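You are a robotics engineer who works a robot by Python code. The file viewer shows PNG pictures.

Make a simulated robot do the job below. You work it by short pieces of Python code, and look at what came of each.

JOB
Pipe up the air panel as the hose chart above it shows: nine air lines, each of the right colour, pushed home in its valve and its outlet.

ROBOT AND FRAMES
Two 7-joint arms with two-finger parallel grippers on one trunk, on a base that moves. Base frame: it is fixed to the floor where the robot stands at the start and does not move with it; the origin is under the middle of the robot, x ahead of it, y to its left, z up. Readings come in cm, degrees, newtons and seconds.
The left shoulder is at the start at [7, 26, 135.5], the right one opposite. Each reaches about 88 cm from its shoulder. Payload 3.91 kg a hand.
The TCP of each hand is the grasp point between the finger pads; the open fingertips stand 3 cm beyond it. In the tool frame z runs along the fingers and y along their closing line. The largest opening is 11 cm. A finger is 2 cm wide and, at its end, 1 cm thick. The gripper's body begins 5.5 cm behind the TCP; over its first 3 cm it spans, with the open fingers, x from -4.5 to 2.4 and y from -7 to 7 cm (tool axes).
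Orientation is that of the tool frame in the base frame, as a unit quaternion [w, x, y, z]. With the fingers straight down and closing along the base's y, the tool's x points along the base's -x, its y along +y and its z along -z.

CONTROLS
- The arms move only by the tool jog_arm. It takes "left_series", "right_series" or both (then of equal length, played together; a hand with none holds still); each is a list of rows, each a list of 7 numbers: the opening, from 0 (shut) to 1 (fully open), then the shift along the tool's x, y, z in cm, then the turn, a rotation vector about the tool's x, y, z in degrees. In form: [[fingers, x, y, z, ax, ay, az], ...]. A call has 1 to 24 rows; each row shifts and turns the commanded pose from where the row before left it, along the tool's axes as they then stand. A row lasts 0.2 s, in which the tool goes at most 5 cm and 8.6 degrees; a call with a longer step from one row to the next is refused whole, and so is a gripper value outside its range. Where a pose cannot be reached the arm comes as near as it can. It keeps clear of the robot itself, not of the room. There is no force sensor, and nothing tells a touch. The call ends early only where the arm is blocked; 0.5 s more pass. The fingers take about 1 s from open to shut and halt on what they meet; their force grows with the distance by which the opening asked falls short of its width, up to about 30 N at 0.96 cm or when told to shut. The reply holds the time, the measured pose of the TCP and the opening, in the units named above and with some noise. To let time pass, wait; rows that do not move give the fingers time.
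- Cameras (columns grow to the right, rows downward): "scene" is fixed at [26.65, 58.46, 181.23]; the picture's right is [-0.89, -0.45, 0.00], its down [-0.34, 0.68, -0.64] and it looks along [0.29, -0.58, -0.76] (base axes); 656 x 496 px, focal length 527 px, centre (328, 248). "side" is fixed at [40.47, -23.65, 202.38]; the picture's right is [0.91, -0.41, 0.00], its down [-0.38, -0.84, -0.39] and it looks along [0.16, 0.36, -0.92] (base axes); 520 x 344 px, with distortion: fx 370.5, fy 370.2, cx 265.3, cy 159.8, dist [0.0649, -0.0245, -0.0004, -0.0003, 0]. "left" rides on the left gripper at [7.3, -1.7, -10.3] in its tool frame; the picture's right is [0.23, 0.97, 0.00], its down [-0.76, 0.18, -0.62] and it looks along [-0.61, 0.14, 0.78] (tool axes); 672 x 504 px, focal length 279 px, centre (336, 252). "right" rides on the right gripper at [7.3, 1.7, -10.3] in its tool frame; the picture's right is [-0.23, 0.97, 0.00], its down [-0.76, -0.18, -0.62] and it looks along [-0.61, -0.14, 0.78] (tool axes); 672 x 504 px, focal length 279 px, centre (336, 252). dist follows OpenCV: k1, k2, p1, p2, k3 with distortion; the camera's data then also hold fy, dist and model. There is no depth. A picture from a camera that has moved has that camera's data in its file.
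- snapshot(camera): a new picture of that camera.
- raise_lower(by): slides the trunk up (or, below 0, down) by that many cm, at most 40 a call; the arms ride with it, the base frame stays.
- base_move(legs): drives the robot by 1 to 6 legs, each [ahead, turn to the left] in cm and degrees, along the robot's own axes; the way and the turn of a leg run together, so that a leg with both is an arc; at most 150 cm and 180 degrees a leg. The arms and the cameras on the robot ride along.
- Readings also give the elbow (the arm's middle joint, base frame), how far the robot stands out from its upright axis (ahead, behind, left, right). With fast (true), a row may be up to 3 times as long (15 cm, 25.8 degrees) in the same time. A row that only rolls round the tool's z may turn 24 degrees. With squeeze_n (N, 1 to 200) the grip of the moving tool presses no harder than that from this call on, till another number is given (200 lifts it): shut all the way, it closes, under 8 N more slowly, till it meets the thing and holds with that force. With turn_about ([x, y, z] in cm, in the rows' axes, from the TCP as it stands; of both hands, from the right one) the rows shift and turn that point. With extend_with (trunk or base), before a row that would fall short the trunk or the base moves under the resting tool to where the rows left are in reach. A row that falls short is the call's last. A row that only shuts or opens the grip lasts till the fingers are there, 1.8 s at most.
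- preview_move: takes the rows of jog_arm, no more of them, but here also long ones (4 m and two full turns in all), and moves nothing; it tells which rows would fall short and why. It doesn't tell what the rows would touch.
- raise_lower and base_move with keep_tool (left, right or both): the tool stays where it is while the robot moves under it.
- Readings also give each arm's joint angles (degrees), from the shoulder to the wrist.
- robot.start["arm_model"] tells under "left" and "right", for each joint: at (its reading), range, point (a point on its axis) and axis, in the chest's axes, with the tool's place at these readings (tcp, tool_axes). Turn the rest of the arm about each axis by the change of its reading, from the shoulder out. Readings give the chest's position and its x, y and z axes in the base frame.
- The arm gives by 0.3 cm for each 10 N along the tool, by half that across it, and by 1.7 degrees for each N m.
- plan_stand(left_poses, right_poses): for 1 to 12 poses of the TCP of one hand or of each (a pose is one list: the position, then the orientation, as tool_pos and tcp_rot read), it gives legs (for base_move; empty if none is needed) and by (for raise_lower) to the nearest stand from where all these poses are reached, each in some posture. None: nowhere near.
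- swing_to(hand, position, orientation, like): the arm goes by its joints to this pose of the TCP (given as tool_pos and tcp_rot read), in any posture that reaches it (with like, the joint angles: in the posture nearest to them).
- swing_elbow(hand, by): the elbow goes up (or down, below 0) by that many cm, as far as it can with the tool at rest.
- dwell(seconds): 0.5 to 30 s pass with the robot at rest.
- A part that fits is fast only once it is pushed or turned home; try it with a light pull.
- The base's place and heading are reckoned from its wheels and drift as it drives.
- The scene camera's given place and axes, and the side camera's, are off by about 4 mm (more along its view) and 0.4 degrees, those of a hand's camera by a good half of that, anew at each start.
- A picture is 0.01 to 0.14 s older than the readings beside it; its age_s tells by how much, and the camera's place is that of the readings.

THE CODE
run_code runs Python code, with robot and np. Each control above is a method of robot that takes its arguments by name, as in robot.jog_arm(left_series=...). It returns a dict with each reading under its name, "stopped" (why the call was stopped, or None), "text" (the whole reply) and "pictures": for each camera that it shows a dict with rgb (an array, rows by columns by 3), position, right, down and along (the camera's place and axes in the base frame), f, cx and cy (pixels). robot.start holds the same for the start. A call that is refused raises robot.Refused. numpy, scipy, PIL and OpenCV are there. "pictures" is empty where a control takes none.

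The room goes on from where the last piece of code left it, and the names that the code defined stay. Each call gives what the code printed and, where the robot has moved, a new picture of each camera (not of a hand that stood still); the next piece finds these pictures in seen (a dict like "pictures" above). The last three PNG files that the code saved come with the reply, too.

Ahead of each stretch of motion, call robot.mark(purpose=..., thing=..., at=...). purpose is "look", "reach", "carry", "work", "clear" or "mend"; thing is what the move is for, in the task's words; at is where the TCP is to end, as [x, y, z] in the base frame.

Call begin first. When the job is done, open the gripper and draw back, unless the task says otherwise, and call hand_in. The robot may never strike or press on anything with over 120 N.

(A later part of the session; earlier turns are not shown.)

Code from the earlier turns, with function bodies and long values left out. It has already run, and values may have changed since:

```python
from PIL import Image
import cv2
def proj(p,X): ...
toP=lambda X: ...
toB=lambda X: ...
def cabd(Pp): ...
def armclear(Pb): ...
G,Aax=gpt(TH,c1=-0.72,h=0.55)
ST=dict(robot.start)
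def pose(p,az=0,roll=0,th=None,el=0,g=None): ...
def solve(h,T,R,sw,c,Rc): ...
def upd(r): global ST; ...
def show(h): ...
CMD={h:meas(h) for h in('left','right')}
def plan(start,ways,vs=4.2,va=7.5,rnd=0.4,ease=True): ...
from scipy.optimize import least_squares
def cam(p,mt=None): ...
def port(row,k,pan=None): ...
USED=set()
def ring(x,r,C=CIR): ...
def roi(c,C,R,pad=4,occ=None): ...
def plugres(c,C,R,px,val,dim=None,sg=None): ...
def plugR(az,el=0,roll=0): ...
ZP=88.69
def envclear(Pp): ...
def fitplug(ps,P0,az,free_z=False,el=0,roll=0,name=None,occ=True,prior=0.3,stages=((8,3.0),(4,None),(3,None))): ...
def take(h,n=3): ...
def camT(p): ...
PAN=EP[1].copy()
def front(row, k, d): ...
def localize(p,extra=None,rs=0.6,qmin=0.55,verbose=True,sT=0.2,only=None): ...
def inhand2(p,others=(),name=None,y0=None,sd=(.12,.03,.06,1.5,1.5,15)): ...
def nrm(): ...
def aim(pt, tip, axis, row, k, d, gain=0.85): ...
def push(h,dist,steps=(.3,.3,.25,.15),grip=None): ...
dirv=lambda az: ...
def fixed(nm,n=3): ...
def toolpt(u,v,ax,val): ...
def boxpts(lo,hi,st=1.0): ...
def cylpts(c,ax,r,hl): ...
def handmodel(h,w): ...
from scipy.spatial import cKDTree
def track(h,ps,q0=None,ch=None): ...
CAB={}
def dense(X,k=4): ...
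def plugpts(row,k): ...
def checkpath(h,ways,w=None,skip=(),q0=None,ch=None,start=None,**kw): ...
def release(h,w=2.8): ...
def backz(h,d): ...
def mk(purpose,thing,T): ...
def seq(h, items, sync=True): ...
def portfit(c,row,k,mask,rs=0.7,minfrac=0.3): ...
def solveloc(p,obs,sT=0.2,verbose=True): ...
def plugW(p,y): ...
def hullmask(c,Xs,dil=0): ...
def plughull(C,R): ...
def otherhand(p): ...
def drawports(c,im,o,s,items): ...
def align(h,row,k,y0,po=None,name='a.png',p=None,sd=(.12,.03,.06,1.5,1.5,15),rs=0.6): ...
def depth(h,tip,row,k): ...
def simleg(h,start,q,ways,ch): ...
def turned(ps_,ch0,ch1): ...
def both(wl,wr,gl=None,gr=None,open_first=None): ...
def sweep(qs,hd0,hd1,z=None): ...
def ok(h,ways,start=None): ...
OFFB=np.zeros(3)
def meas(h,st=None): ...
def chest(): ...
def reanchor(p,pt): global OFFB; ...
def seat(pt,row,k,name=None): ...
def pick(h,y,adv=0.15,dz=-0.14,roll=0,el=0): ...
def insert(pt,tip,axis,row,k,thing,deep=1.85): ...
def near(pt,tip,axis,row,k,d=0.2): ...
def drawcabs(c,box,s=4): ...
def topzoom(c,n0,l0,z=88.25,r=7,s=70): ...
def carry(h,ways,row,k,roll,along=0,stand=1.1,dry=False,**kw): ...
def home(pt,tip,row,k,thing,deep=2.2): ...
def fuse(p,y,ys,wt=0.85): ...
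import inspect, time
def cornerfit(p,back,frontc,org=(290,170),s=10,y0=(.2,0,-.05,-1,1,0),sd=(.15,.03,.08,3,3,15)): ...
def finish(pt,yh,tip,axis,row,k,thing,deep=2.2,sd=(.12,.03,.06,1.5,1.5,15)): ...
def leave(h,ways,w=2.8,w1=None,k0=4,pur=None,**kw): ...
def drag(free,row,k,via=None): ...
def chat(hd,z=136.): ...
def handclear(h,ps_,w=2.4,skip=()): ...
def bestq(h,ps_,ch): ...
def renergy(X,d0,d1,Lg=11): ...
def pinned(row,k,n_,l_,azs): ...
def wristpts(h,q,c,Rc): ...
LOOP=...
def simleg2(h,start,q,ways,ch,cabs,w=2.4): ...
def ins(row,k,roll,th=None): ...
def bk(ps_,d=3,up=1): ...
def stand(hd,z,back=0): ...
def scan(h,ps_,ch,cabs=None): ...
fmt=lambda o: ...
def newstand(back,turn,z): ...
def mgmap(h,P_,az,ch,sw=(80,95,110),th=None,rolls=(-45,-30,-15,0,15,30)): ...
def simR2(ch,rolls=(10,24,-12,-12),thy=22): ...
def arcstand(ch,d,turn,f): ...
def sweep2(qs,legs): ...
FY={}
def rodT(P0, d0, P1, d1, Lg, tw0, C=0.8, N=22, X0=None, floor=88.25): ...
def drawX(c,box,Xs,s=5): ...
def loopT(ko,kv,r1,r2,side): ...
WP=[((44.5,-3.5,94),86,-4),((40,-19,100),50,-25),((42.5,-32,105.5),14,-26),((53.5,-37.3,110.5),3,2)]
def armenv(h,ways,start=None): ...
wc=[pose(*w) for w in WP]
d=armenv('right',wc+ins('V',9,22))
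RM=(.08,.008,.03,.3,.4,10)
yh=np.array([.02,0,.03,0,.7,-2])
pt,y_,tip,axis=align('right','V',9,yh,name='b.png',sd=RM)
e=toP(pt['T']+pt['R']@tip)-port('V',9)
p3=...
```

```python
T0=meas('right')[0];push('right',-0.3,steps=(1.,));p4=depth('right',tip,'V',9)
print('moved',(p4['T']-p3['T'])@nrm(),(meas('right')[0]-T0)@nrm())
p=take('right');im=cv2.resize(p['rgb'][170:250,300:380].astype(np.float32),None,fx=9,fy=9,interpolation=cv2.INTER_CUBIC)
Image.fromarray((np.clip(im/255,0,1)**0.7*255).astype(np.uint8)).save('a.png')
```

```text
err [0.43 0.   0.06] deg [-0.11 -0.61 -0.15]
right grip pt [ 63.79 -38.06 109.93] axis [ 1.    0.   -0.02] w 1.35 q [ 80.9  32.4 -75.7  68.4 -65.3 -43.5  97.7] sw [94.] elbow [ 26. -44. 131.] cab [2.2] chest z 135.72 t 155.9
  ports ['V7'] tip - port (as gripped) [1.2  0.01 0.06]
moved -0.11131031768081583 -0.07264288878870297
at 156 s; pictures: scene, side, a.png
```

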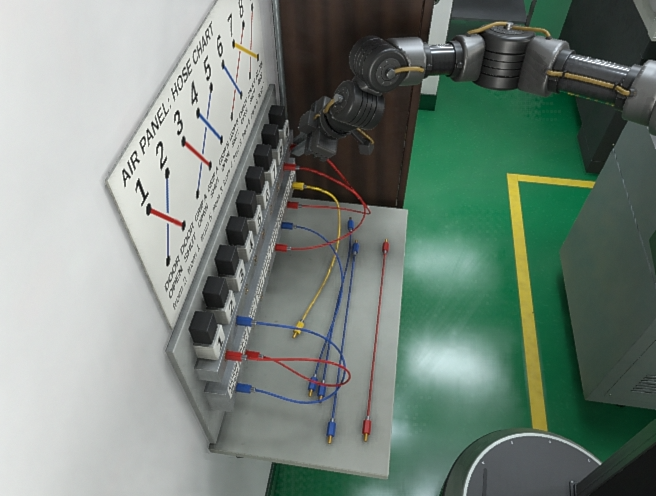

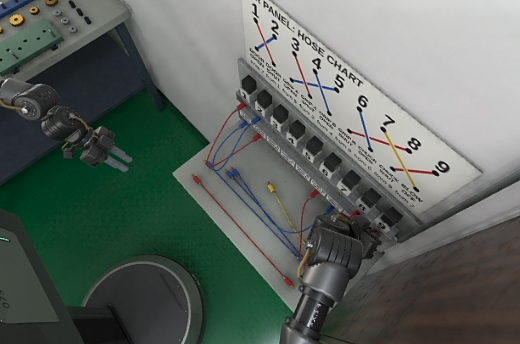

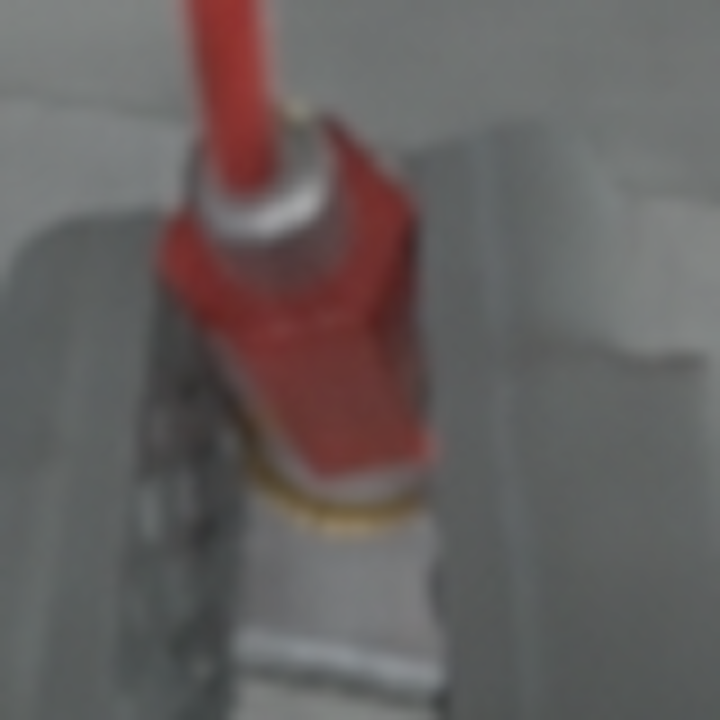

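```python
CAB['L6']=LOOP['L6']
w1=[bk(CMD['right'],3,.8),pose((54.5,-33.5,113),5,2),pose((47,-18,109),38,-22),pose((46.5,0.8,95.5),82,-3)]
q,pe=checkpath('right',w1,w=2.6,start=CMD['right']);d=armenv('right',w1,start=CMD['right']);good=ok('right',w1);print(good)
chN=sweep2({'left':np.array(ST['left_joint angles']),'right':q},[(5,2)])
a=turned(pe,chest(),chN);print(toP(a[0]+a[1]@G))
cur=a;cabs={k:CAB[k] for k in('L0','L1','L8','L6')}
cur,q2,s=simleg2('right',cur,q,[pose((53.2,1.6,91),86),pose((53.2,1.6,ZP),86),pose((55,4,ZP),86)],chN,cabs);print(s)
for ro in(-15,-28):
    c3,q3,s=simleg2('right',cur,q2,[pose((54,1,94),80,-4),pose((52,-9,105),44,-28),pose((56,-18,111),8,ro-8)]+ins('V',6,ro),chN,cabs);print(ro,s,q3.round())
```

```text
rows 16 margin [12  7  7  8 10 11 13 14 15 17 18 19 20 21 22 23] j [5 5 5 5 5 5 5 5 5 5 5 5 5 5 5 5] q end [ 64.  15. -73.  72. -61.  -1.  50.] sw [83.]
  arm to room [ 5.6  5.3  5.3  4.6  4.3  4.4  4.6  5.   6.1  7.9  8.8 10.  10.3 10.5 11.6 12.5]
True
{'left': [12.7, 12.5, 12.3, 12.2, 11.9, 11.7, 11.5], 'right': [5.5, 5.0, 4.4, 3.9, 3.4, 3.0, 2.6]} end [ -5.18   3.32 135.71]
[51.55  2.44 95.49]
27(j5) c4 sw91 
-15 9(j5) c4 sw73  [ 67.  32. -54.  89. -71. -36. 126.]
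-28 16(j5) c4 sw68  [ 61.  35. -46.  89. -64. -27. 123.]
at 156 s; pictures: scene, side
```

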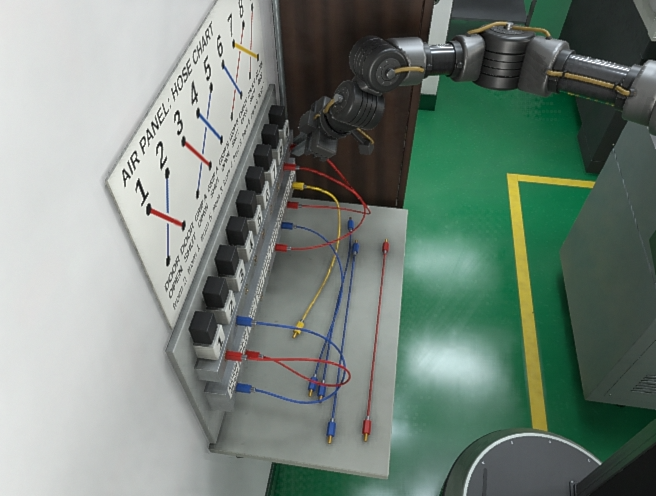

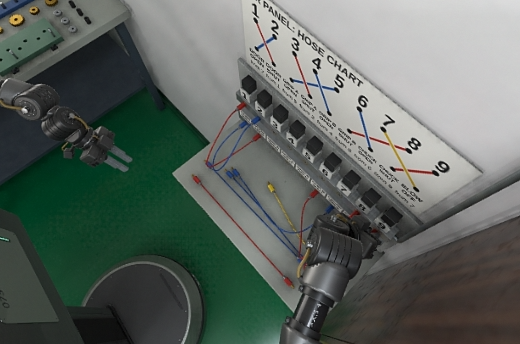

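```python
tgt=turned(pose((53.1,1.3,91.3),86),chN,chest());print(toP(tgt[0]+tgt[1]@G))
w1=[bk(CMD['right'],3,.8),pose((55,-33.5,112.5),5,-2),pose((47,-17,108.5),40,-24),pose((47.6,-2,96),78,-5),tgt]
q,pe=checkpath('right',w1,w=2.6,start=CMD['right']);d=armenv('right',w1,start=CMD['right'])
if d>2.5 and ok('right',w1):
    mk('reach','free end of the blue air line from CHUCK OPEN',pose((53.2,1.6,ZP),86)[0])
    leave('right',w1,w=2.6,w1=1.2,k0=8)
    r=upd(robot.base_move(legs=[[5,2]]));show('right');print(toP(chest()[0]))
    p=take('right');pt=localize(p,sT=.5,rs=1.0);sd=fixed('side',5);sc=fixed('scene',5)
    Image.fromarray(topzoom(cam(p),53,3,z=88.6).astype(np.uint8)).save('a.png')
    Image.fromarray(drawcabs(sd,(180,90,400,330),4).astype(np.uint8)).save('c.png')
```

```text
[48.01 -0.39 91.3 ]
  rows 17 margin [12  8  8 10 11 13 14 15 16 17 18 19 20 21 22 26 28] j [5 5 5 5 5 5 5 5 5 5 5 5 5 5 5 5 5] q end [ 63.  14. -77.  64. -56.   2.  40.] sw [87.]
  arm to room [ 5.6  5.1  4.8  3.8  3.1  3.4  3.8  4.3  5.3  7.1  8.1  9.2 10.3 10.2 10.9 12.5 12.4]
err [ 0.06 -0.03  0.09]
right grip pt [48.08 -0.42 91.39] axis [0.1  0.99 0.  ] w 1.15 q [ 65.7  15.1 -83.4  66.  -52.1   5.2  44.5] sw [92.] elbow [ 28. -33. 120.] cab [11.3] chest z 135.03 t 160.4
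right grip pt [52.99  1.15 91.47] axis [0.07 1.   0.  ] w 1.15 q [ 65.7  15.1 -83.4  66.  -52.1   5.3  44.6] sw [92.] elbow [ 34. -32. 120.] cab [9.3] chest z 135.01 t 162.0
[ -5.64   3.31 135.01]
no ports
at 162 s; pictures: scene, right, left, side, a.png, c.png
```

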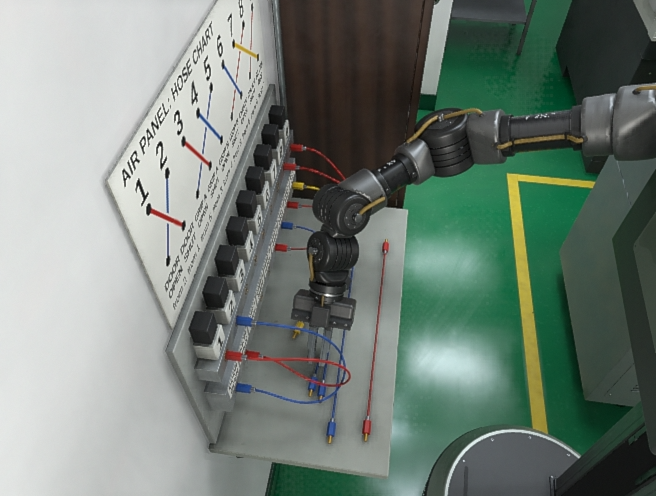

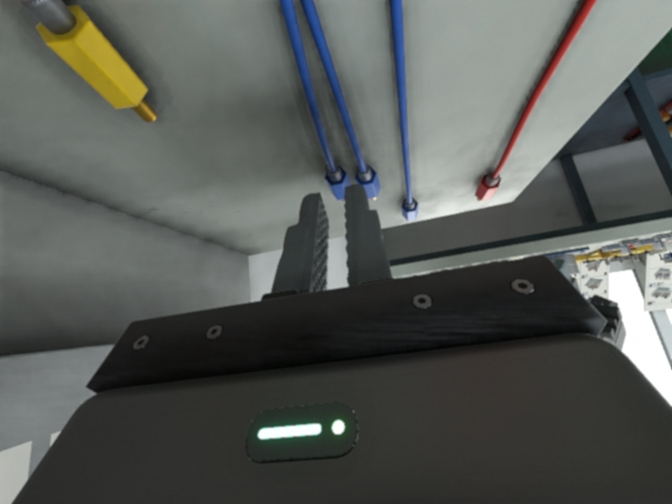

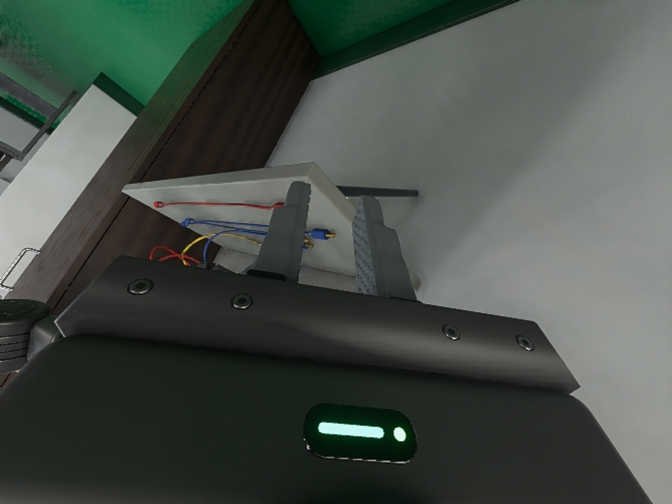

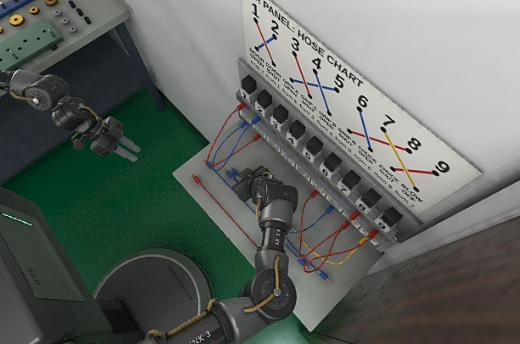

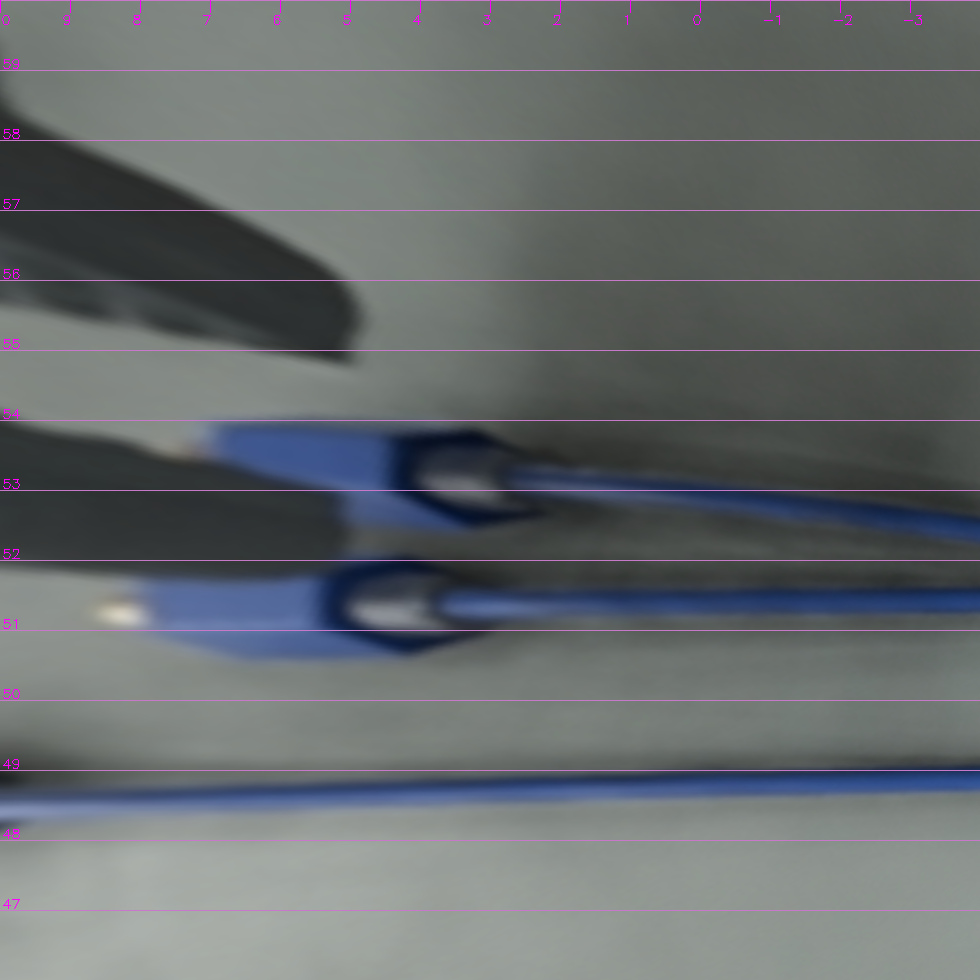

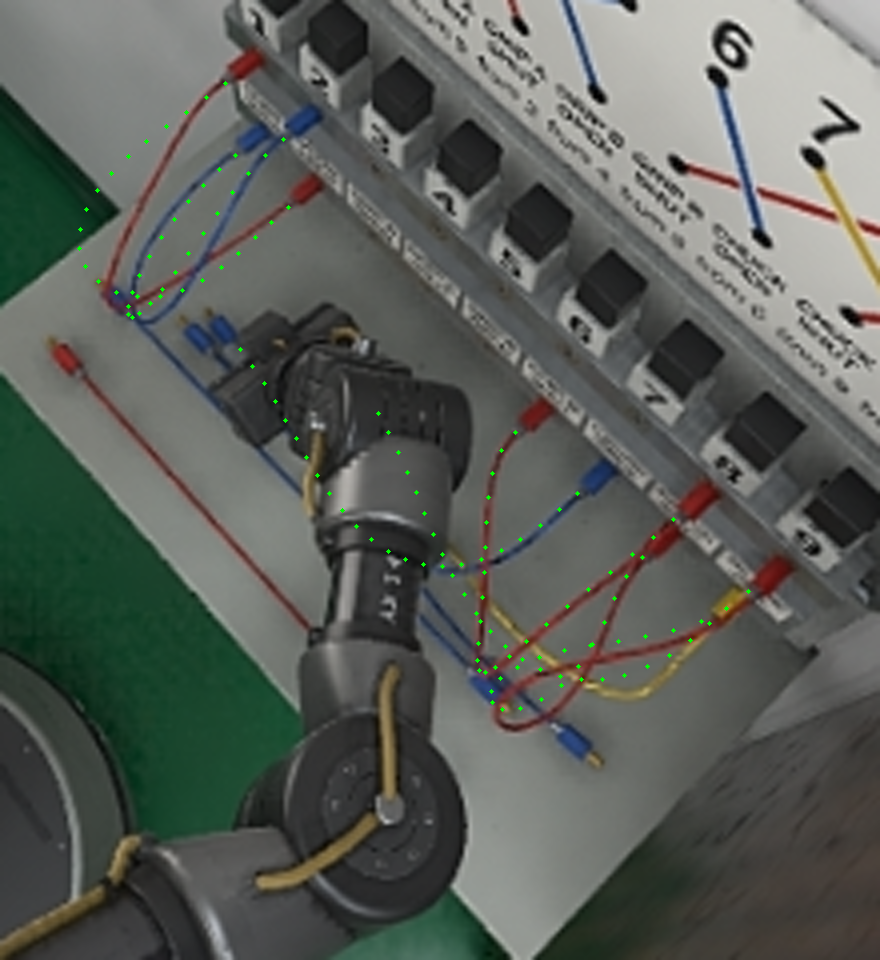

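```python
def locplugs(p,keys,verbose=True):
    c=cam(p);o=toP(c['position']);A=[];b=[]
    for k in keys:
        y=fitplug([p],FY[k][:3],FY[k][3]);d=y[:3]-o;L=np.linalg.norm(d);d/=L;M=(np.eye(3)-np.outer(d,d))*(14/max(L,14))
        A.append(M);b.append(M@(FY[k][:3]-o))
    A.append(np.eye(3)*.25);b.append(np.zeros(3));t=np.linalg.lstsq(np.vstack(A),np.concatenate(b),rcond=None)[0]
    print('true - reading',t,'res',(np.vstack(A)@t-np.concatenate(b))[:-3].round(2));return t
FY['L5L']=np.array([48.45,12.0,ZP,90,0,0]);FY['L4L']=np.array([51.33,5.05,ZP,90,0,0])
t=locplugs(p,['L2L','L7L','L5L'])
def fitpair(c,ys,stages=((3,1.0),(2,.8))):
    out=[]
    for i,y in enumerate(ys):
        y=np.array(y,float);o=ys[1-i];occ=np.zeros(c['rgb'].shape[:2],np.uint8)
        cv2.fillConvexPoly(occ,cv2.convexHull(proj(c,toB(o[:3])+np.r_[ring(-2,.75),ring(2.6,.75)]@plugR(o[3]).T).round().astype(np.int32)),1)
        for pad,sg in stages:
            ro=roi(c,toB(y[:3]),plugR(*y[3:]),pad,occ);f=lambda v:plugres(c,toB([v[0],v[1],ZP]),plugR(v[2]),*ro,sg=sg)
            s=least_squares(f,y[[0,1,3]],loss='soft_l1',f_scale=5,x_scale=[1,1,20]);y[[0,1,3]]=s.x
        print(y);out.append(y)
    return out
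pr_=fitpair(sd,[np.array([53.2,4.05,ZP,86,0,0]),FY['L4L']])
```

```text
plug [58.26 -7.38 88.69 77.18  0.    0.  ] rms 3.04
plug [42.24 10.78 88.69 90.31  0.    0.  ] rms 2.59
plug [48.42 12.24 88.69 91.61  0.    0.  ] rms 2.03
true - reading [-0.02 -0.18  0.  ] res [ 0.01  0.01  0.01  0.02 -0.01 -0.04 -0.02  0.    0.01]
[53.07  4.1  88.69 84.9   0.    0.  ]
[51.32  5.   88.69 93.18  0.    0.  ]
at 162 s; pictures: none, as the robot has not moved
```

```python
OFFB=OFFB+toB([t[0],t[1],0])
mk('work','free end of the blue air line, eased away from the plug beside it',pose((54.9,1.6,ZP),84)[0])
r=seq('right',[(pose((53.33,1.65,90.0),88),1.15,1),(pose((53.33,1.65,88.68),88),1.15,2),(None,.55,2),(pose((54.9,1.6,88.68),83),.55,3),(None,2.2,2)])
p=take('right');sd=fixed('side',5)
y=fitplug([p],(55.1,4.0,ZP),88,name='a.png')
Image.fromarray(topzoom(cam(p),53,3,z=88.6).astype(np.uint8)).save('b.png')
ys=fitplug([sd],y[:3],y[3],stages=((3,1.2),(2,.8)))
```

```text
err [ 0.23  0.03 -0.3 ] deg [0.   0.12 0.11]
right grip pt [55.12  1.63 88.38] axis [ 0.12  0.99 -0.  ] w 2.2 q [ 64.4  10.9 -84.4  55.9 -49.7   7.4  41.9] sw [94.] elbow [ 34. -29. 119.] cab [11.7] chest z 135.07 t 164.8
plug [55.05  3.31 88.69 80.78  0.    0.  ] rms 2.31
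plug [54.98  4.15 88.69 80.58  0.    0.  ] rms 1.45
at 165 s; pictures: scene, right, side, a.png, b.png
```

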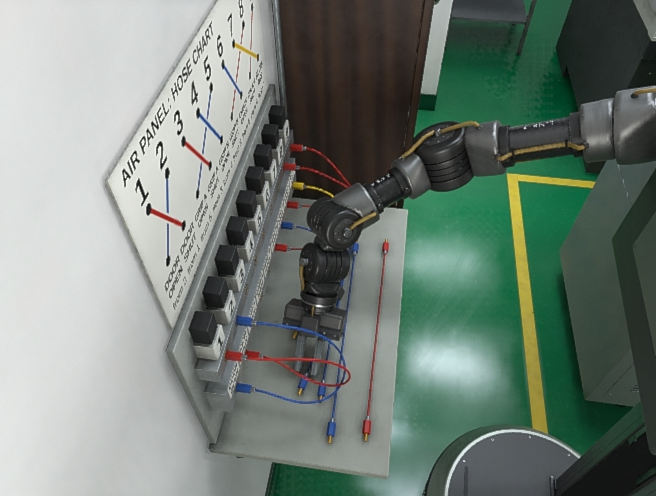

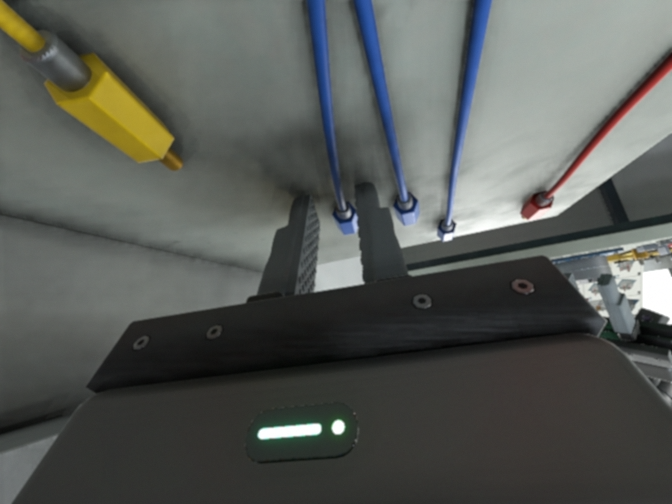

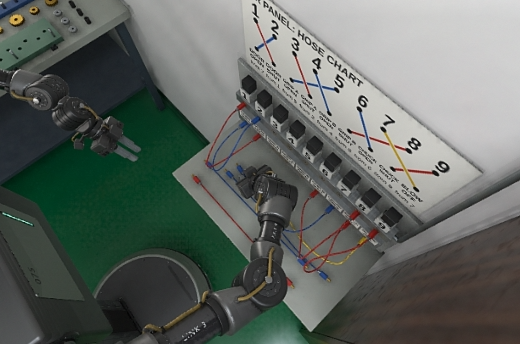

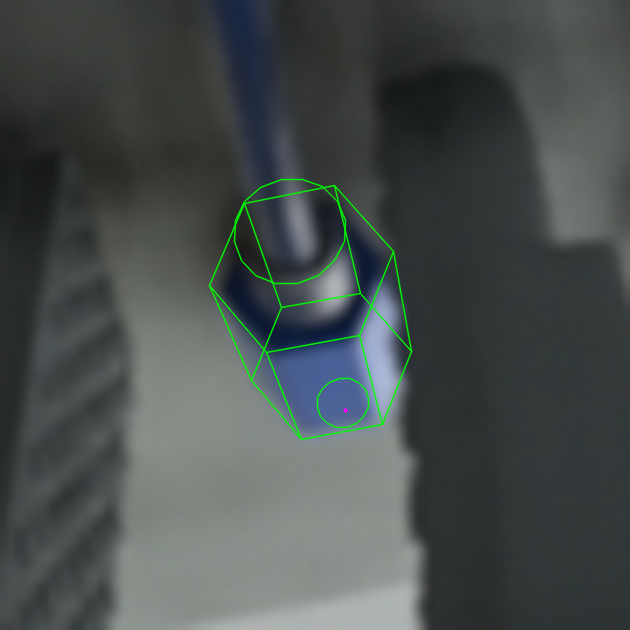

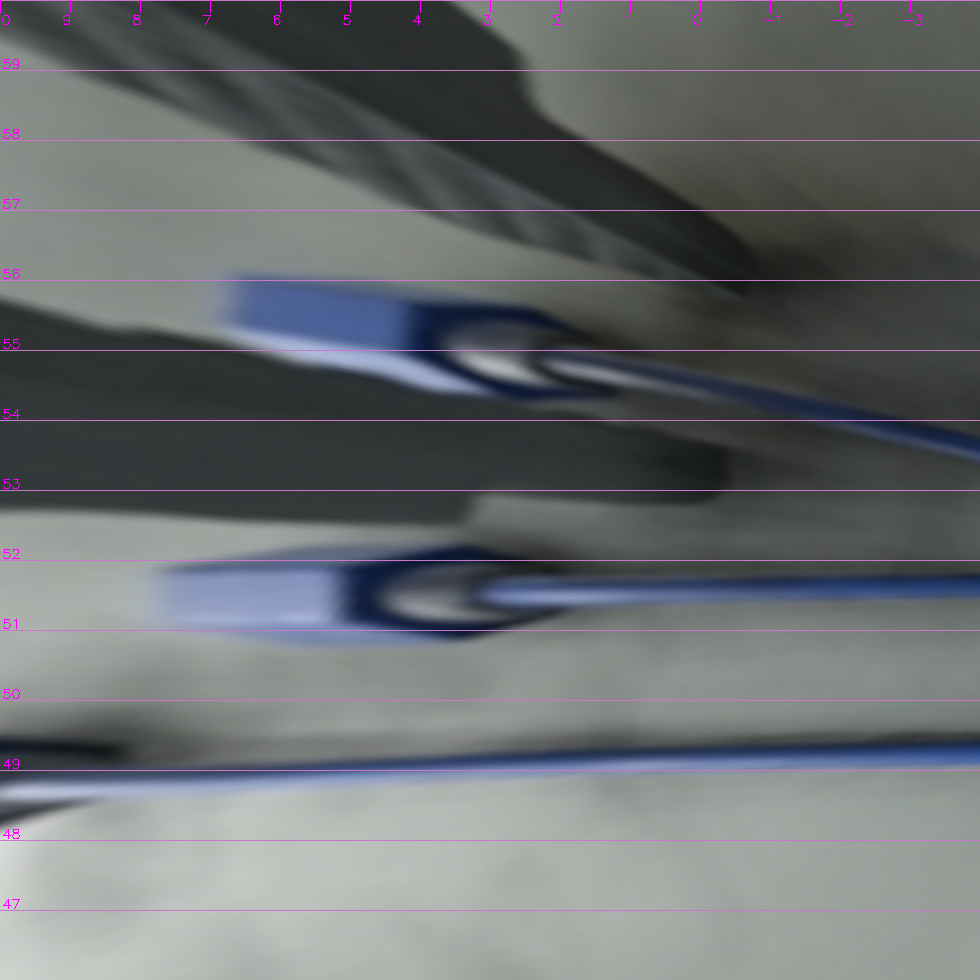

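```python
FY['L3L']=ys
t=locplugs(p,['L2L','L3L','L4L'])
y=ys.copy();y[:3]-=t;print(y)
a=pose(y[:3]-0.1*dirv(y[3])+[0,0,0.03],y[3],0)
mk('reach','free end of the blue air line from CHUCK OPEN',a[0])
r=seq('right',[(a,2.2,3),(None,0,1)]);p=take('right');yh,tip,axis=inhand2(p,name='a.png',sd=(.15,.03,.08,3,3,15))
```

```text
plug [58.09 -7.68 88.69 77.04  0.    0.  ] rms 6.54
plug [55.05  3.31 88.69 80.78  0.    0.  ] rms 2.31
plug [51.54  4.39 88.69 89.97  0.    0.  ] rms 2.66
true - reading [-0.21 -0.1   0.3 ] res [-0.02  0.02 -0.    0.04 -0.02 -0.04 -0.01  0.01  0.02]
[55.19  4.25 88.39 80.58  0.    0.  ]
err [-0.01  0.06  0.11] deg [-0.22  0.18  0.04]
right grip pt [55.15  4.2  88.52] axis [ 0.16  0.99 -0.  ] w 1.36 q [ 63.7   8.3 -83.4  55.7 -48.8   3.8  44.8] sw [91.] elbow [ 34. -28. 118.] cab [13.4] chest z 135.07 t 166.1
  in hand [-0.05 -0.02  0.02 -0.4   0.97 -3.61] rms 1.96 tip(grip fr) [ 2.55 -0.04  0.06] tip(panel) [55.61  6.71 88.57]
at 166 s; pictures: scene, right, side, a.png
```

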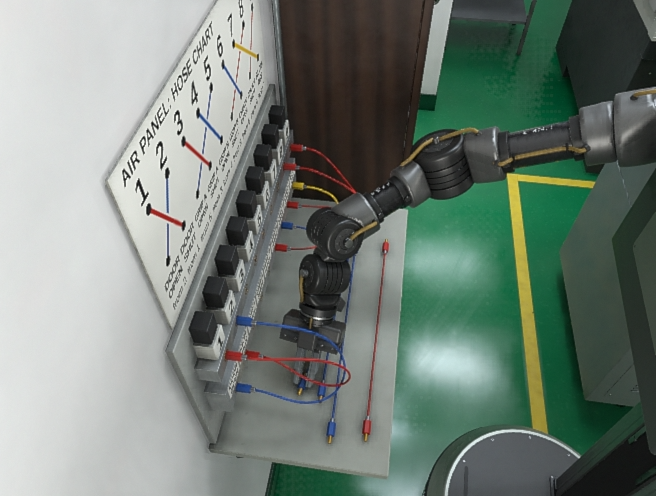

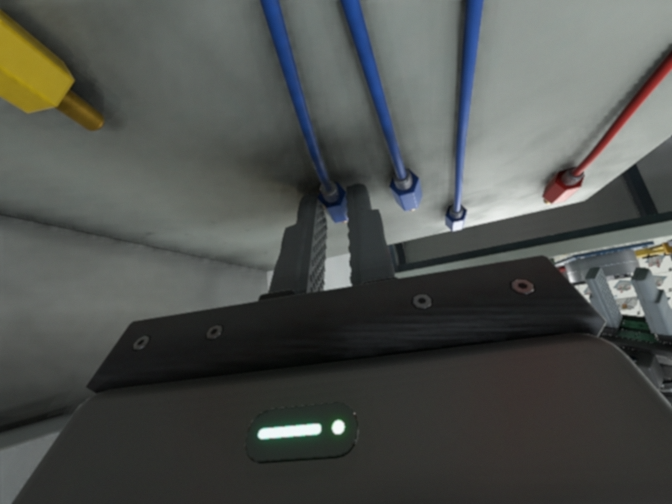

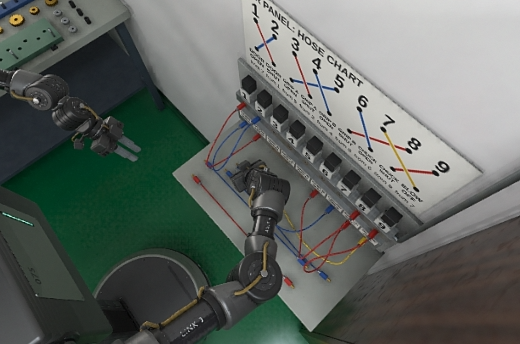

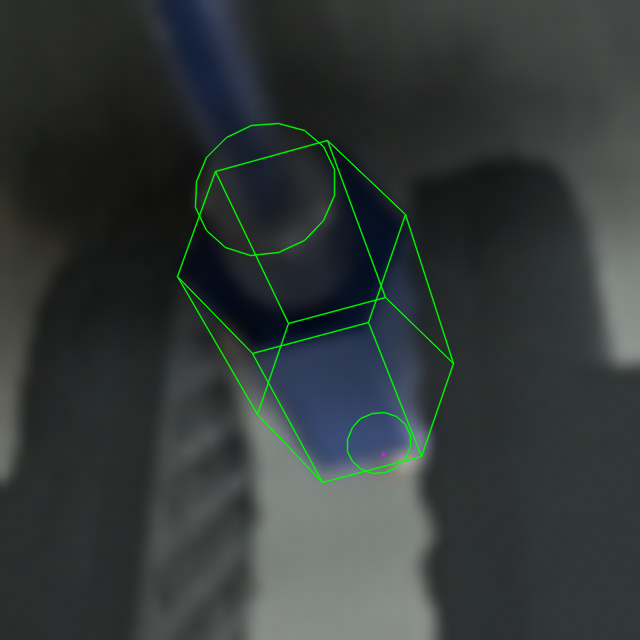

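```python
CAB.pop('L3',None)
WP=[((54.3,0.5,93),77,-4),((52,-9,104.5),44,-28),((55.5,-18,110.8),8,-32)];wc=[pose(*w) for w in WP]
checkpath('right',wc+ins('V',6,-25),w=1.4);d=armenv('right',wc+ins('V',6,-25))
if d>2.2 and ok('right',wc+ins('V',6,-25)):
    mk('carry','blue air line to valve 6',pose(front('V',6,1.1),PAN[3],-25)[0])
    r=carry('right',wc,'V',6,-25,along=0.0)
    if r is not None:
        yh=np.array([-.03,0,.02,0,.8,-2]);pt,y_,tip,axis=align('right','V',6,yh,sd=RM)
```

```text
env-fing     [ 1.6  4.7  6.7  8.7  9.9 10.3 10.5 10.3  9.9  9.4  8.9  8.2  6.2  2.1  0.2]
  rows 15 margin [33 29 27 25 24 22 22 22 23 23 23 22 19 20 22] j [5 5 5 5 5 5 5 5 5 5 5 5 5 5 5] q end [ 67.  36. -56.  90. -62. -26. 127.] sw [75.]
  arm to room [6.2 6.7 7.4 6.2 5.2 5.1 5.8 5.6 5.2 5.1 4.9 4.9 4.9 4.3 4.2]
err [-0.29 -0.29 -0.15]
right grip pt [ 61.01 -19.91 109.79] axis [ 1.    0.01 -0.  ] w 1.36 q [ 65.6  39.6 -56.   97.3 -63.2 -27.4 132. ] sw [76.] elbow [ 28. -47. 124.] cab [1.1] chest z 135.11 t 169.9
  in hand [-0.02 -0.    0.   -0.02  0.79 -3.88] rms 2.12 tip(grip fr) [ 2.58 -0.    0.04] tip(panel) [ 63.63 -19.87 109.9 ]
  target port [-0.01  0.  ] q0.97 v0.12
  right ['O4', 'O5', 'V3', 'V4', 'V5', 'V6'] dT [0.05 0.03 0.07] sd [0.04 0.02 0.02] dR [-0.01  0.01  0.09] px 0.11
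  tip - port [-1.36 -0.28 -0.04] axis [57.3   0.27  0.69]
at 170 s; pictures: scene, right, side, a.png
```

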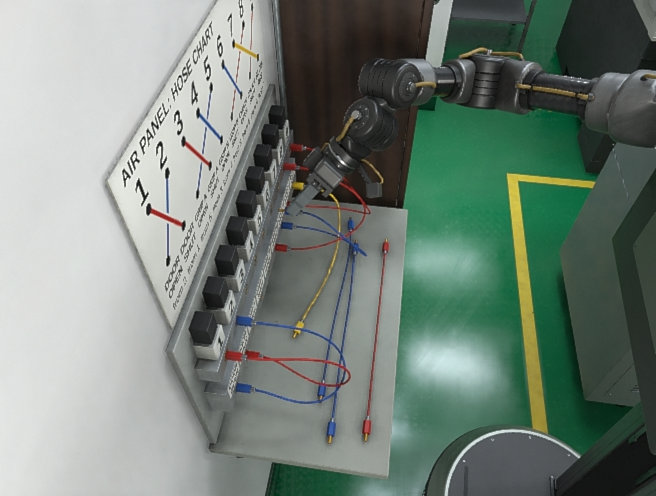

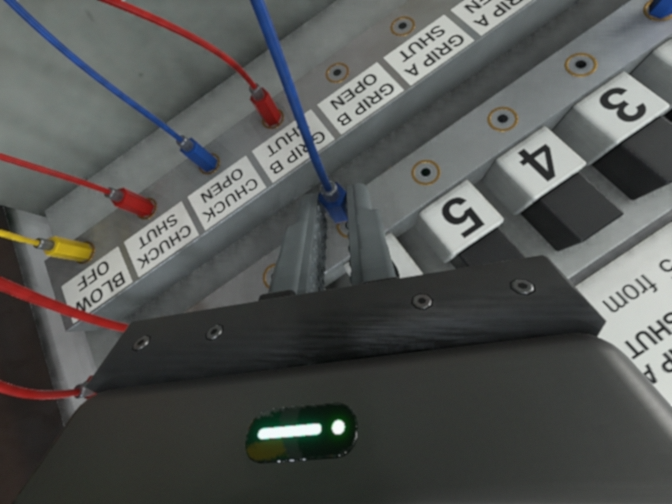

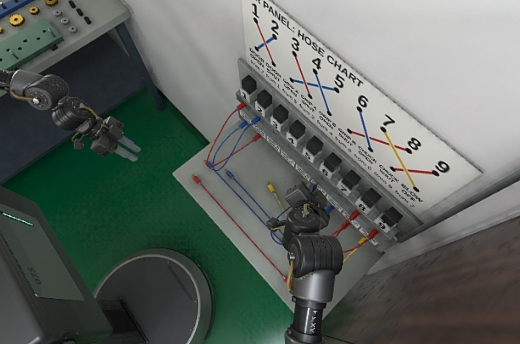

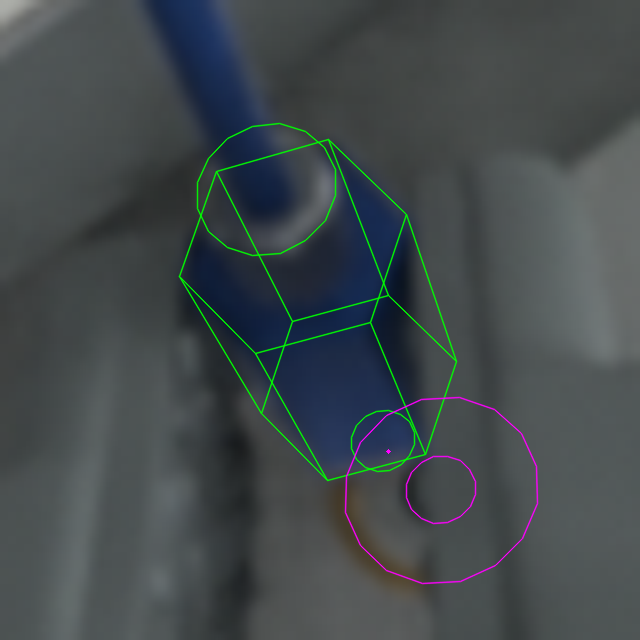

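```python
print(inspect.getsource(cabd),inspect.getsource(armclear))
sd=fixed('side',4);sc=fixed('scene',4);q=np.array(ST['right_joint angles']);a,b=wristpts('right',q,*chest())
edge=np.array([[39.5,-48,z] for z in range(70,150,5)],float);edge2=np.array([[n_,-48,125] for n_ in np.arange(39.5,69,3)],float)
Image.fromarray(np.hstack([drawX(sd,(250,200,420,344),[edge,edge2,toP(a)[::2],toP(b)],5),drawX(sc,(340,0,510,144),[edge,edge2,toP(a)[::2],toP(b)],5)])).save('c.png')
print(envclear(toP(a)).min(),envclear(toP(b)).min())
```

```text
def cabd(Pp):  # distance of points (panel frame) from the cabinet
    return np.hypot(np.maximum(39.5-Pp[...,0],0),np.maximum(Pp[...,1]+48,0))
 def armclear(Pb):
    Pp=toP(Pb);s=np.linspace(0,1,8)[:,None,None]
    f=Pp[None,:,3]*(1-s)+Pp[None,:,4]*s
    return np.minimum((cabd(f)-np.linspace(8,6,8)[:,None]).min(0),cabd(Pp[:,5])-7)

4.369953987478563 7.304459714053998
at 170 s; pictures: c.png
```

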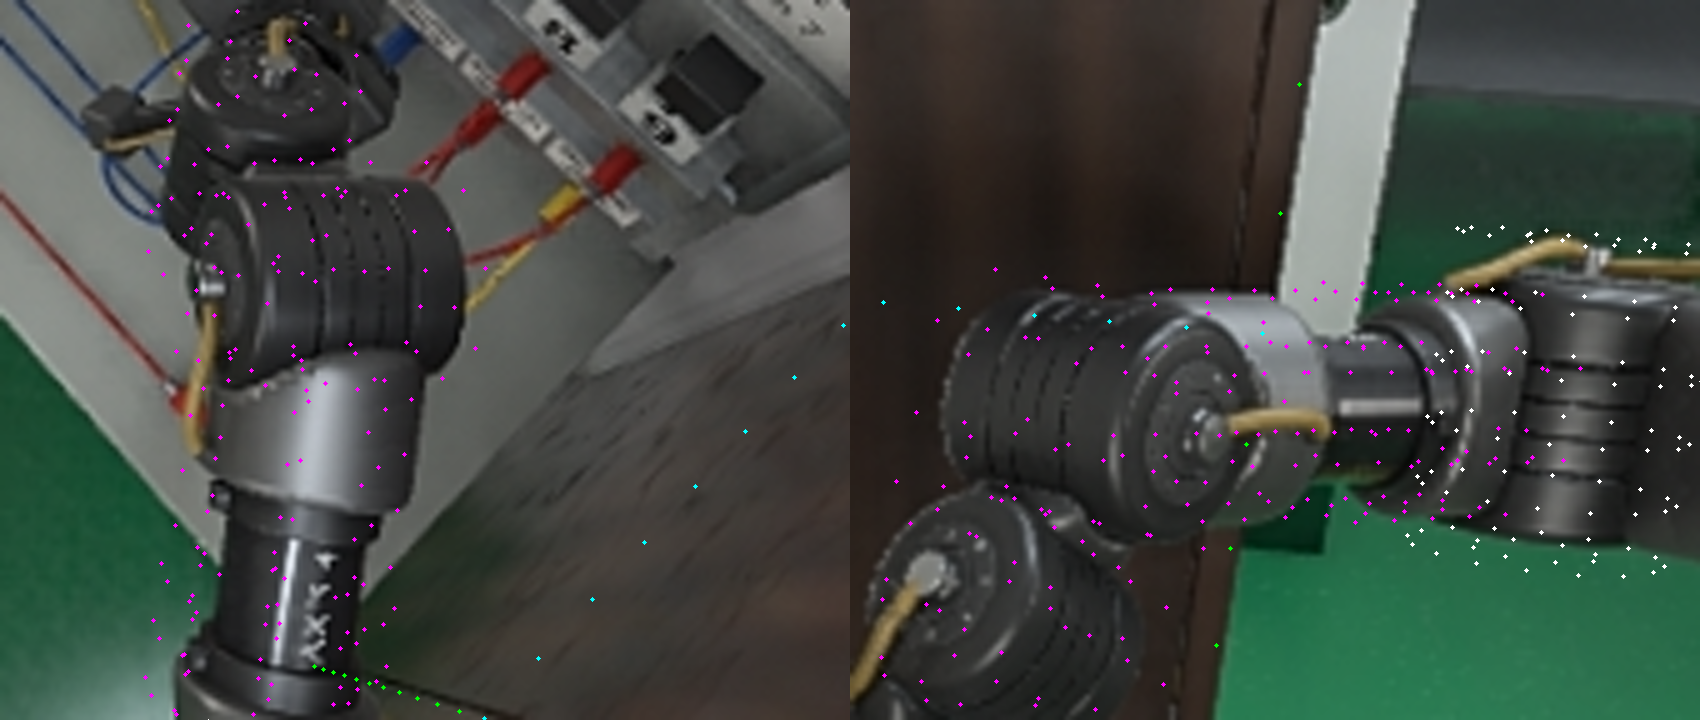

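```python
def home(pt,tip,row,k,thing,deep=2.2,pull=0.45):
    h=pt['h'];n=nrm();e=pt['T']+pt['R']@tip-toB(port(row,k));d0=e@n;lat=e-d0*n;CMD[h]=meas(h);T,R=CMD[h];at=lambda d:(T-0.8*lat+(d-d0)*n,R)
    USED.add((row,k))
    seq(h,[(at(max(d0+.1,0.1)),0,1),(at(deep),0,3)])
    p2=depth(h,tip,row,k);d=toP(p2['T']+p2['R']@tip)-port(row,k)
    if d[0]<1.24: print('  NOT HOME');return p2
    T0=meas(h)[0];push(h,-((CMD[h][0]-T0)@n+pull),steps=(.6,.4));p3=depth(h,tip,row,k);mv=(p3['T']-p2['T'])@n
    print('  under the pull the hand moved %.2f (camera) %.2f (reading)'%(mv,(meas(h)[0]-T0)@n),'HELD' if mv>-0.17 else 'LOOSE');return p3
p3,tip=finish(pt,yh,tip,axis,'V',6,'blue air line into valve 6',sd=RM)
Image.fromarray(np.hstack([seat(p3,'O',k) for k in(6,7,8,9)])).save('c.png')
```

```text
err [0.14 0.18 0.16] deg [-0.08 -0.13 -0.07]
right grip pt [ 62.27 -19.47 110.02] axis [ 1.    0.01 -0.01] w 1.36 q [ 66.8  38.  -56.2  93.9 -63.5 -26.5 130.7] sw [76.] elbow [ 29. -46. 124.] cab [0.8] chest z 135.11 t 170.7
  in hand [-0.03 -0.    0.01 -0.01  1.01 -4.14] rms 2.09 tip(grip fr) [ 2.58 -0.    0.06] tip(panel) [ 64.82 -19.56 110.06]
  target port [-0.    0.02] q0.94 v0.14
  right ['O4', 'O5', 'V3', 'V4', 'V5', 'V7', 'V6'] dT [-0.02 -0.11  0.01] sd [0.03 0.01 0.01] dR [0.04 0.11 0.15] px 0.2
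  tip - port [-0.18  0.03  0.11] axis [57.3   0.4   0.45]
err [-0.86 -0.25  0.04] deg [-0.07  0.69  0.34]
right grip pt [ 63.76 -19.71 109.95] axis [ 1.    0.02 -0.02] w 1.36 q [ 67.9  35.9 -56.6  88.2 -63.  -24.9 127.2] sw [76.] elbow [ 29. -45. 124.] cab [0.8] chest z 135.08 t 172.0
  ports ['O5', 'V3', 'V4', 'V5', 'V7'] tip - port (as gripped) [ 1.37 -0.01  0.02]
err [ 0.34 -0.06 -0.07] deg [ 0.09 -0.47 -0.67]
right grip pt [ 63.72 -19.56 109.88] axis [1. 0. 0.] w 1.36 q [ 66.8  36.9 -56.1  91.2 -62.1 -26.8 128.5] sw [76.] elbow [ 29. -46. 124.] cab [0.7] chest z 135.01 t 172.9
  ports ['O5', 'V3', 'V4', 'V5', 'V7'] tip - port (as gripped) [ 1.27 -0.01  0.03]
  under the pull the hand moved -0.16 (camera) -0.11 (reading) HELD
  in hand [ 0.03 -0.   -0.03 -0.16  1.02 -3.5 ] rms 2.50 tip(grip fr) [ 2.63 -0.01  0.02] tip(panel) [ 66.32 -19.6  109.93]
  seat O6 gap 0.00 [25.81] cost 5.3
  seat O7 gap 0.08 [16.53] cost 3.3
  seat O8 gap -0.02 [23.26] cost 5.5
  seat O9 gap -0.02 [20.52] cost 6.4
at 173 s; pictures: scene, right, side, b.png, a.png, c.png
```

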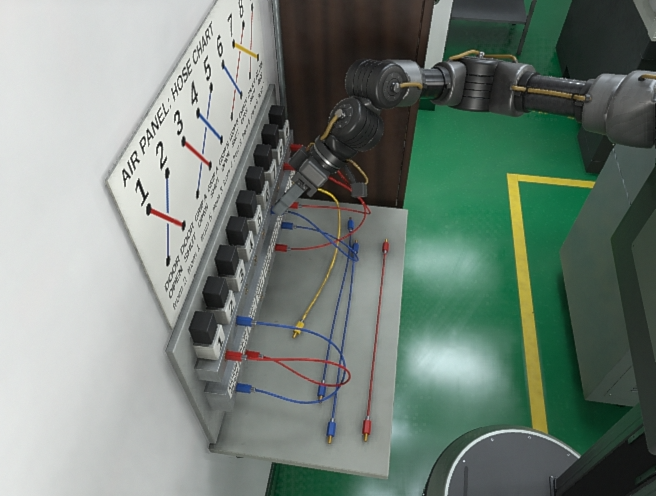

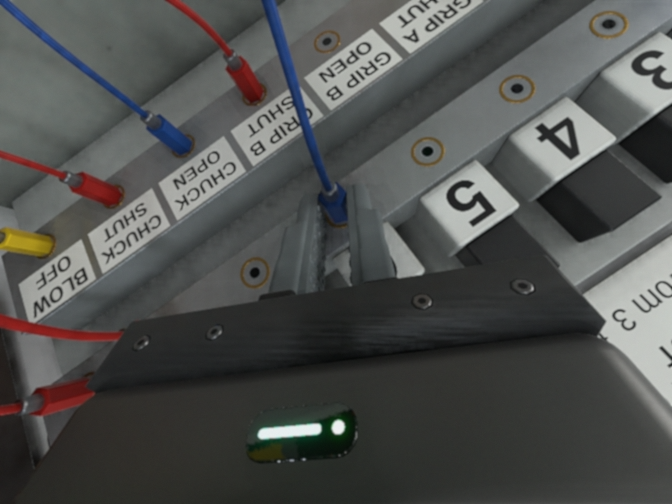

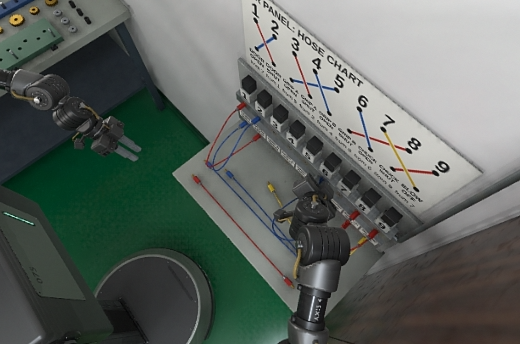

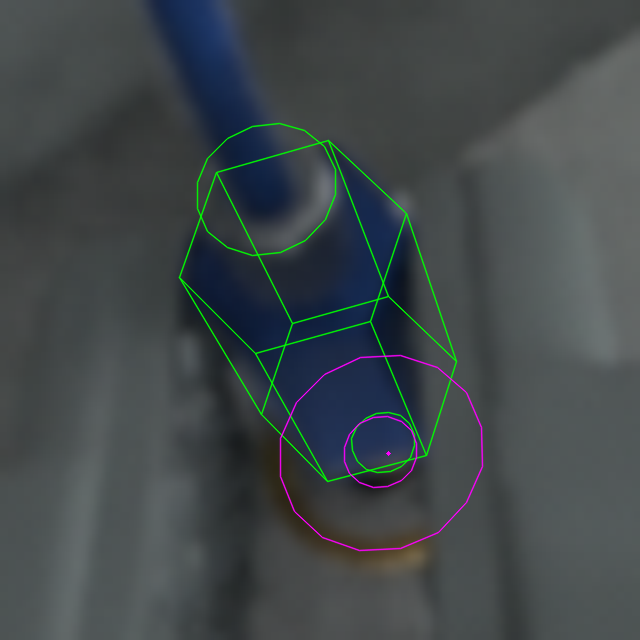

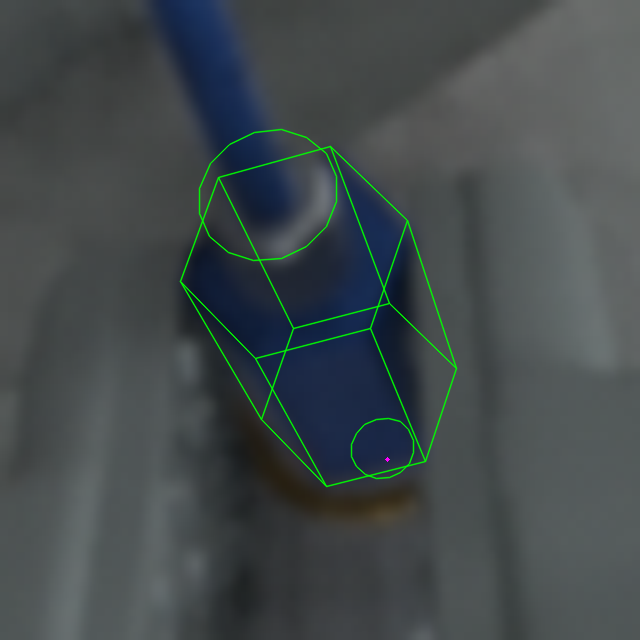

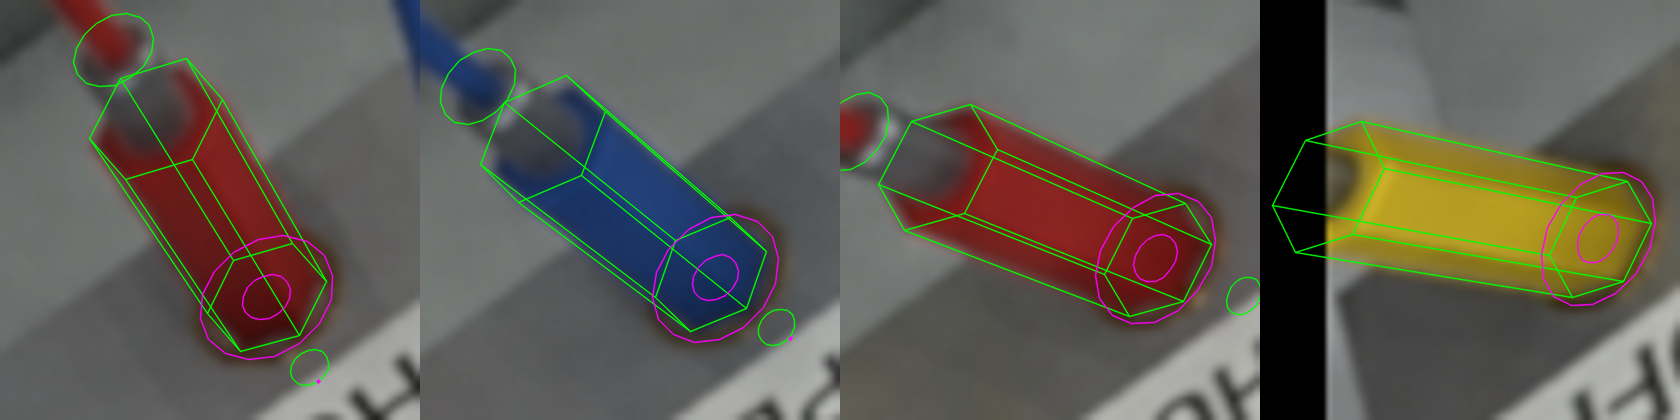

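```python
CAB['L3']=LOOP['L3']=loopT(7,6,45,-25,'L');print(LOOP['L3'][::2].round(1).tolist())
sd=fixed('side',4);sc=fixed('scene',4)
Image.fromarray(np.hstack([drawX(sd,(250,160,390,300),[CAB[k] for k in('L3','L8','L6','L2')],6),drawX(sc,(260,150,400,290),[CAB[k] for k in('L3','L8','L6','L2')],6)])).save('a.png')
ch=chest()
def fullclear(h,ps_,q,ch,w=2.3,skip=()):
    T,R=ps_;parts={k:toP(T+v@R.T) for k,v in handmodel(h,w).items()};a,b=wristpts(h,q,*ch);parts['wr']=toP(a);out={}
    for k,X in parts.items():
        for o,C in CAB.items():
            if o in skip: continue
            d=cKDTree(dense(C)).query(X)[0].min()-.2
            if d<2: out[o+k[:3]]=round(float(d),1)
        e=envclear(X).min()
        if e<3 and k!='fing': out['env'+k[:3]]=round(float(e),1)
    return out
for th in(10,15,20,25):
    a=pose((58.2,-7.6,ZP),77,0,th)
    for sw in(80,100):
        q,mg=solve('right',*a,sw,*ch);print(th,sw,int(mg),fullclear('right',a,q,ch,skip=('L2',)))
    for ro in(-10,-25):
        b=pose(front('V',7,-1.4),PAN[3],ro,th);print('   V7',ro,fmt(scan('right',b,ch)),fullclear('right',b,solve('right',*b,100,*ch)[0],ch,w=1.4))
```

```text
[[61.9, -25.8, 99.0], [58.4, -26.0, 98.5], [55.1, -26.2, 97.4], [51.8, -25.4, 96.4], [49.1, -23.2, 96.2], [47.9, -20.3, 97.5], [48.6, -18.0, 100.0], [50.5, -17.1, 102.8], [52.8, -17.4, 105.3], [55.5, -18.3, 107.5], [58.4, -19.2, 109.2], [61.8, -19.6, 109.9]]
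10 80 8 {'envhou': 1.3, 'L3cam': 1.2, 'L3wr': 0.4, 'envwr': 2.7}
10 100 8 {'envhou': 1.3, 'L3cam': 1.2, 'L3wr': 2.0, 'envwr': 2.3}
   V7 -10 120:6/2 130:17/2 {'envhou': 0.2, 'envwr': 2.8}
   V7 -25 110:0/3 120:14/2 130:29/2 {'envhou': -0.4, 'envfla': 2.5, 'envwr': 0.5}
15 80 8 {'envhou': 1.5, 'L3cam': 0.9, 'L3wr': -0.0, 'envwr': 2.9}
15 100 12 {'envhou': 1.5, 'L3cam': 0.9, 'L3wr': 0.7, 'envwr': 2.3}
   V7 -10 100:1/4 110:9/4 120:18/4 130:27/4 {'envhou': 1.0}
   V7 -25 90:1/3 100:9/3 110:19/2 120:31/3 130:21/3 {'envhou': -0.1}
20 80 9 {'envhou': 1.7, 'L8cam': 1.3, 'L3cam': 1.8, 'L3wr': 0.3}
20 100 17 {'envhou': 1.7, 'L8cam': 1.3, 'L3cam': 1.8, 'L3wr': 0.5, 'envwr': 2.6}
   V7 -10 90:1/3 100:8/3 110:16/3 120:25/3 130:23/3 {'envhou': 1.4}
   V7 -25 80:2/2 90:10/1 100:18/1 110:29/1 120:32/2 130:17/3 {'envhou': 0.3, 'envwr': 1.8}
25 80 12 {'envhou': 1.9, 'L3fla': 1.6, 'L8cam': 1.0, 'L3wr': 0.2}
25 100 23 {'envhou': 1.9, 'L3fla': 1.6, 'L8cam': 1.0, 'L3wr': 0.5, 'envwr': 3.0}
   V7 -10 80:0/3 90:7/3 100:14/3 110:22/3 120:32/3 130:20/3 {'envhou': 1.9}
   V7 -25 70:2/1 80:9/1 90:17/1 100:26/1 110:36/1 120:29/1 130:14/2 {'envhou': 1.3, 'envwr': 1.2}
at 173 s; pictures: a.png
```

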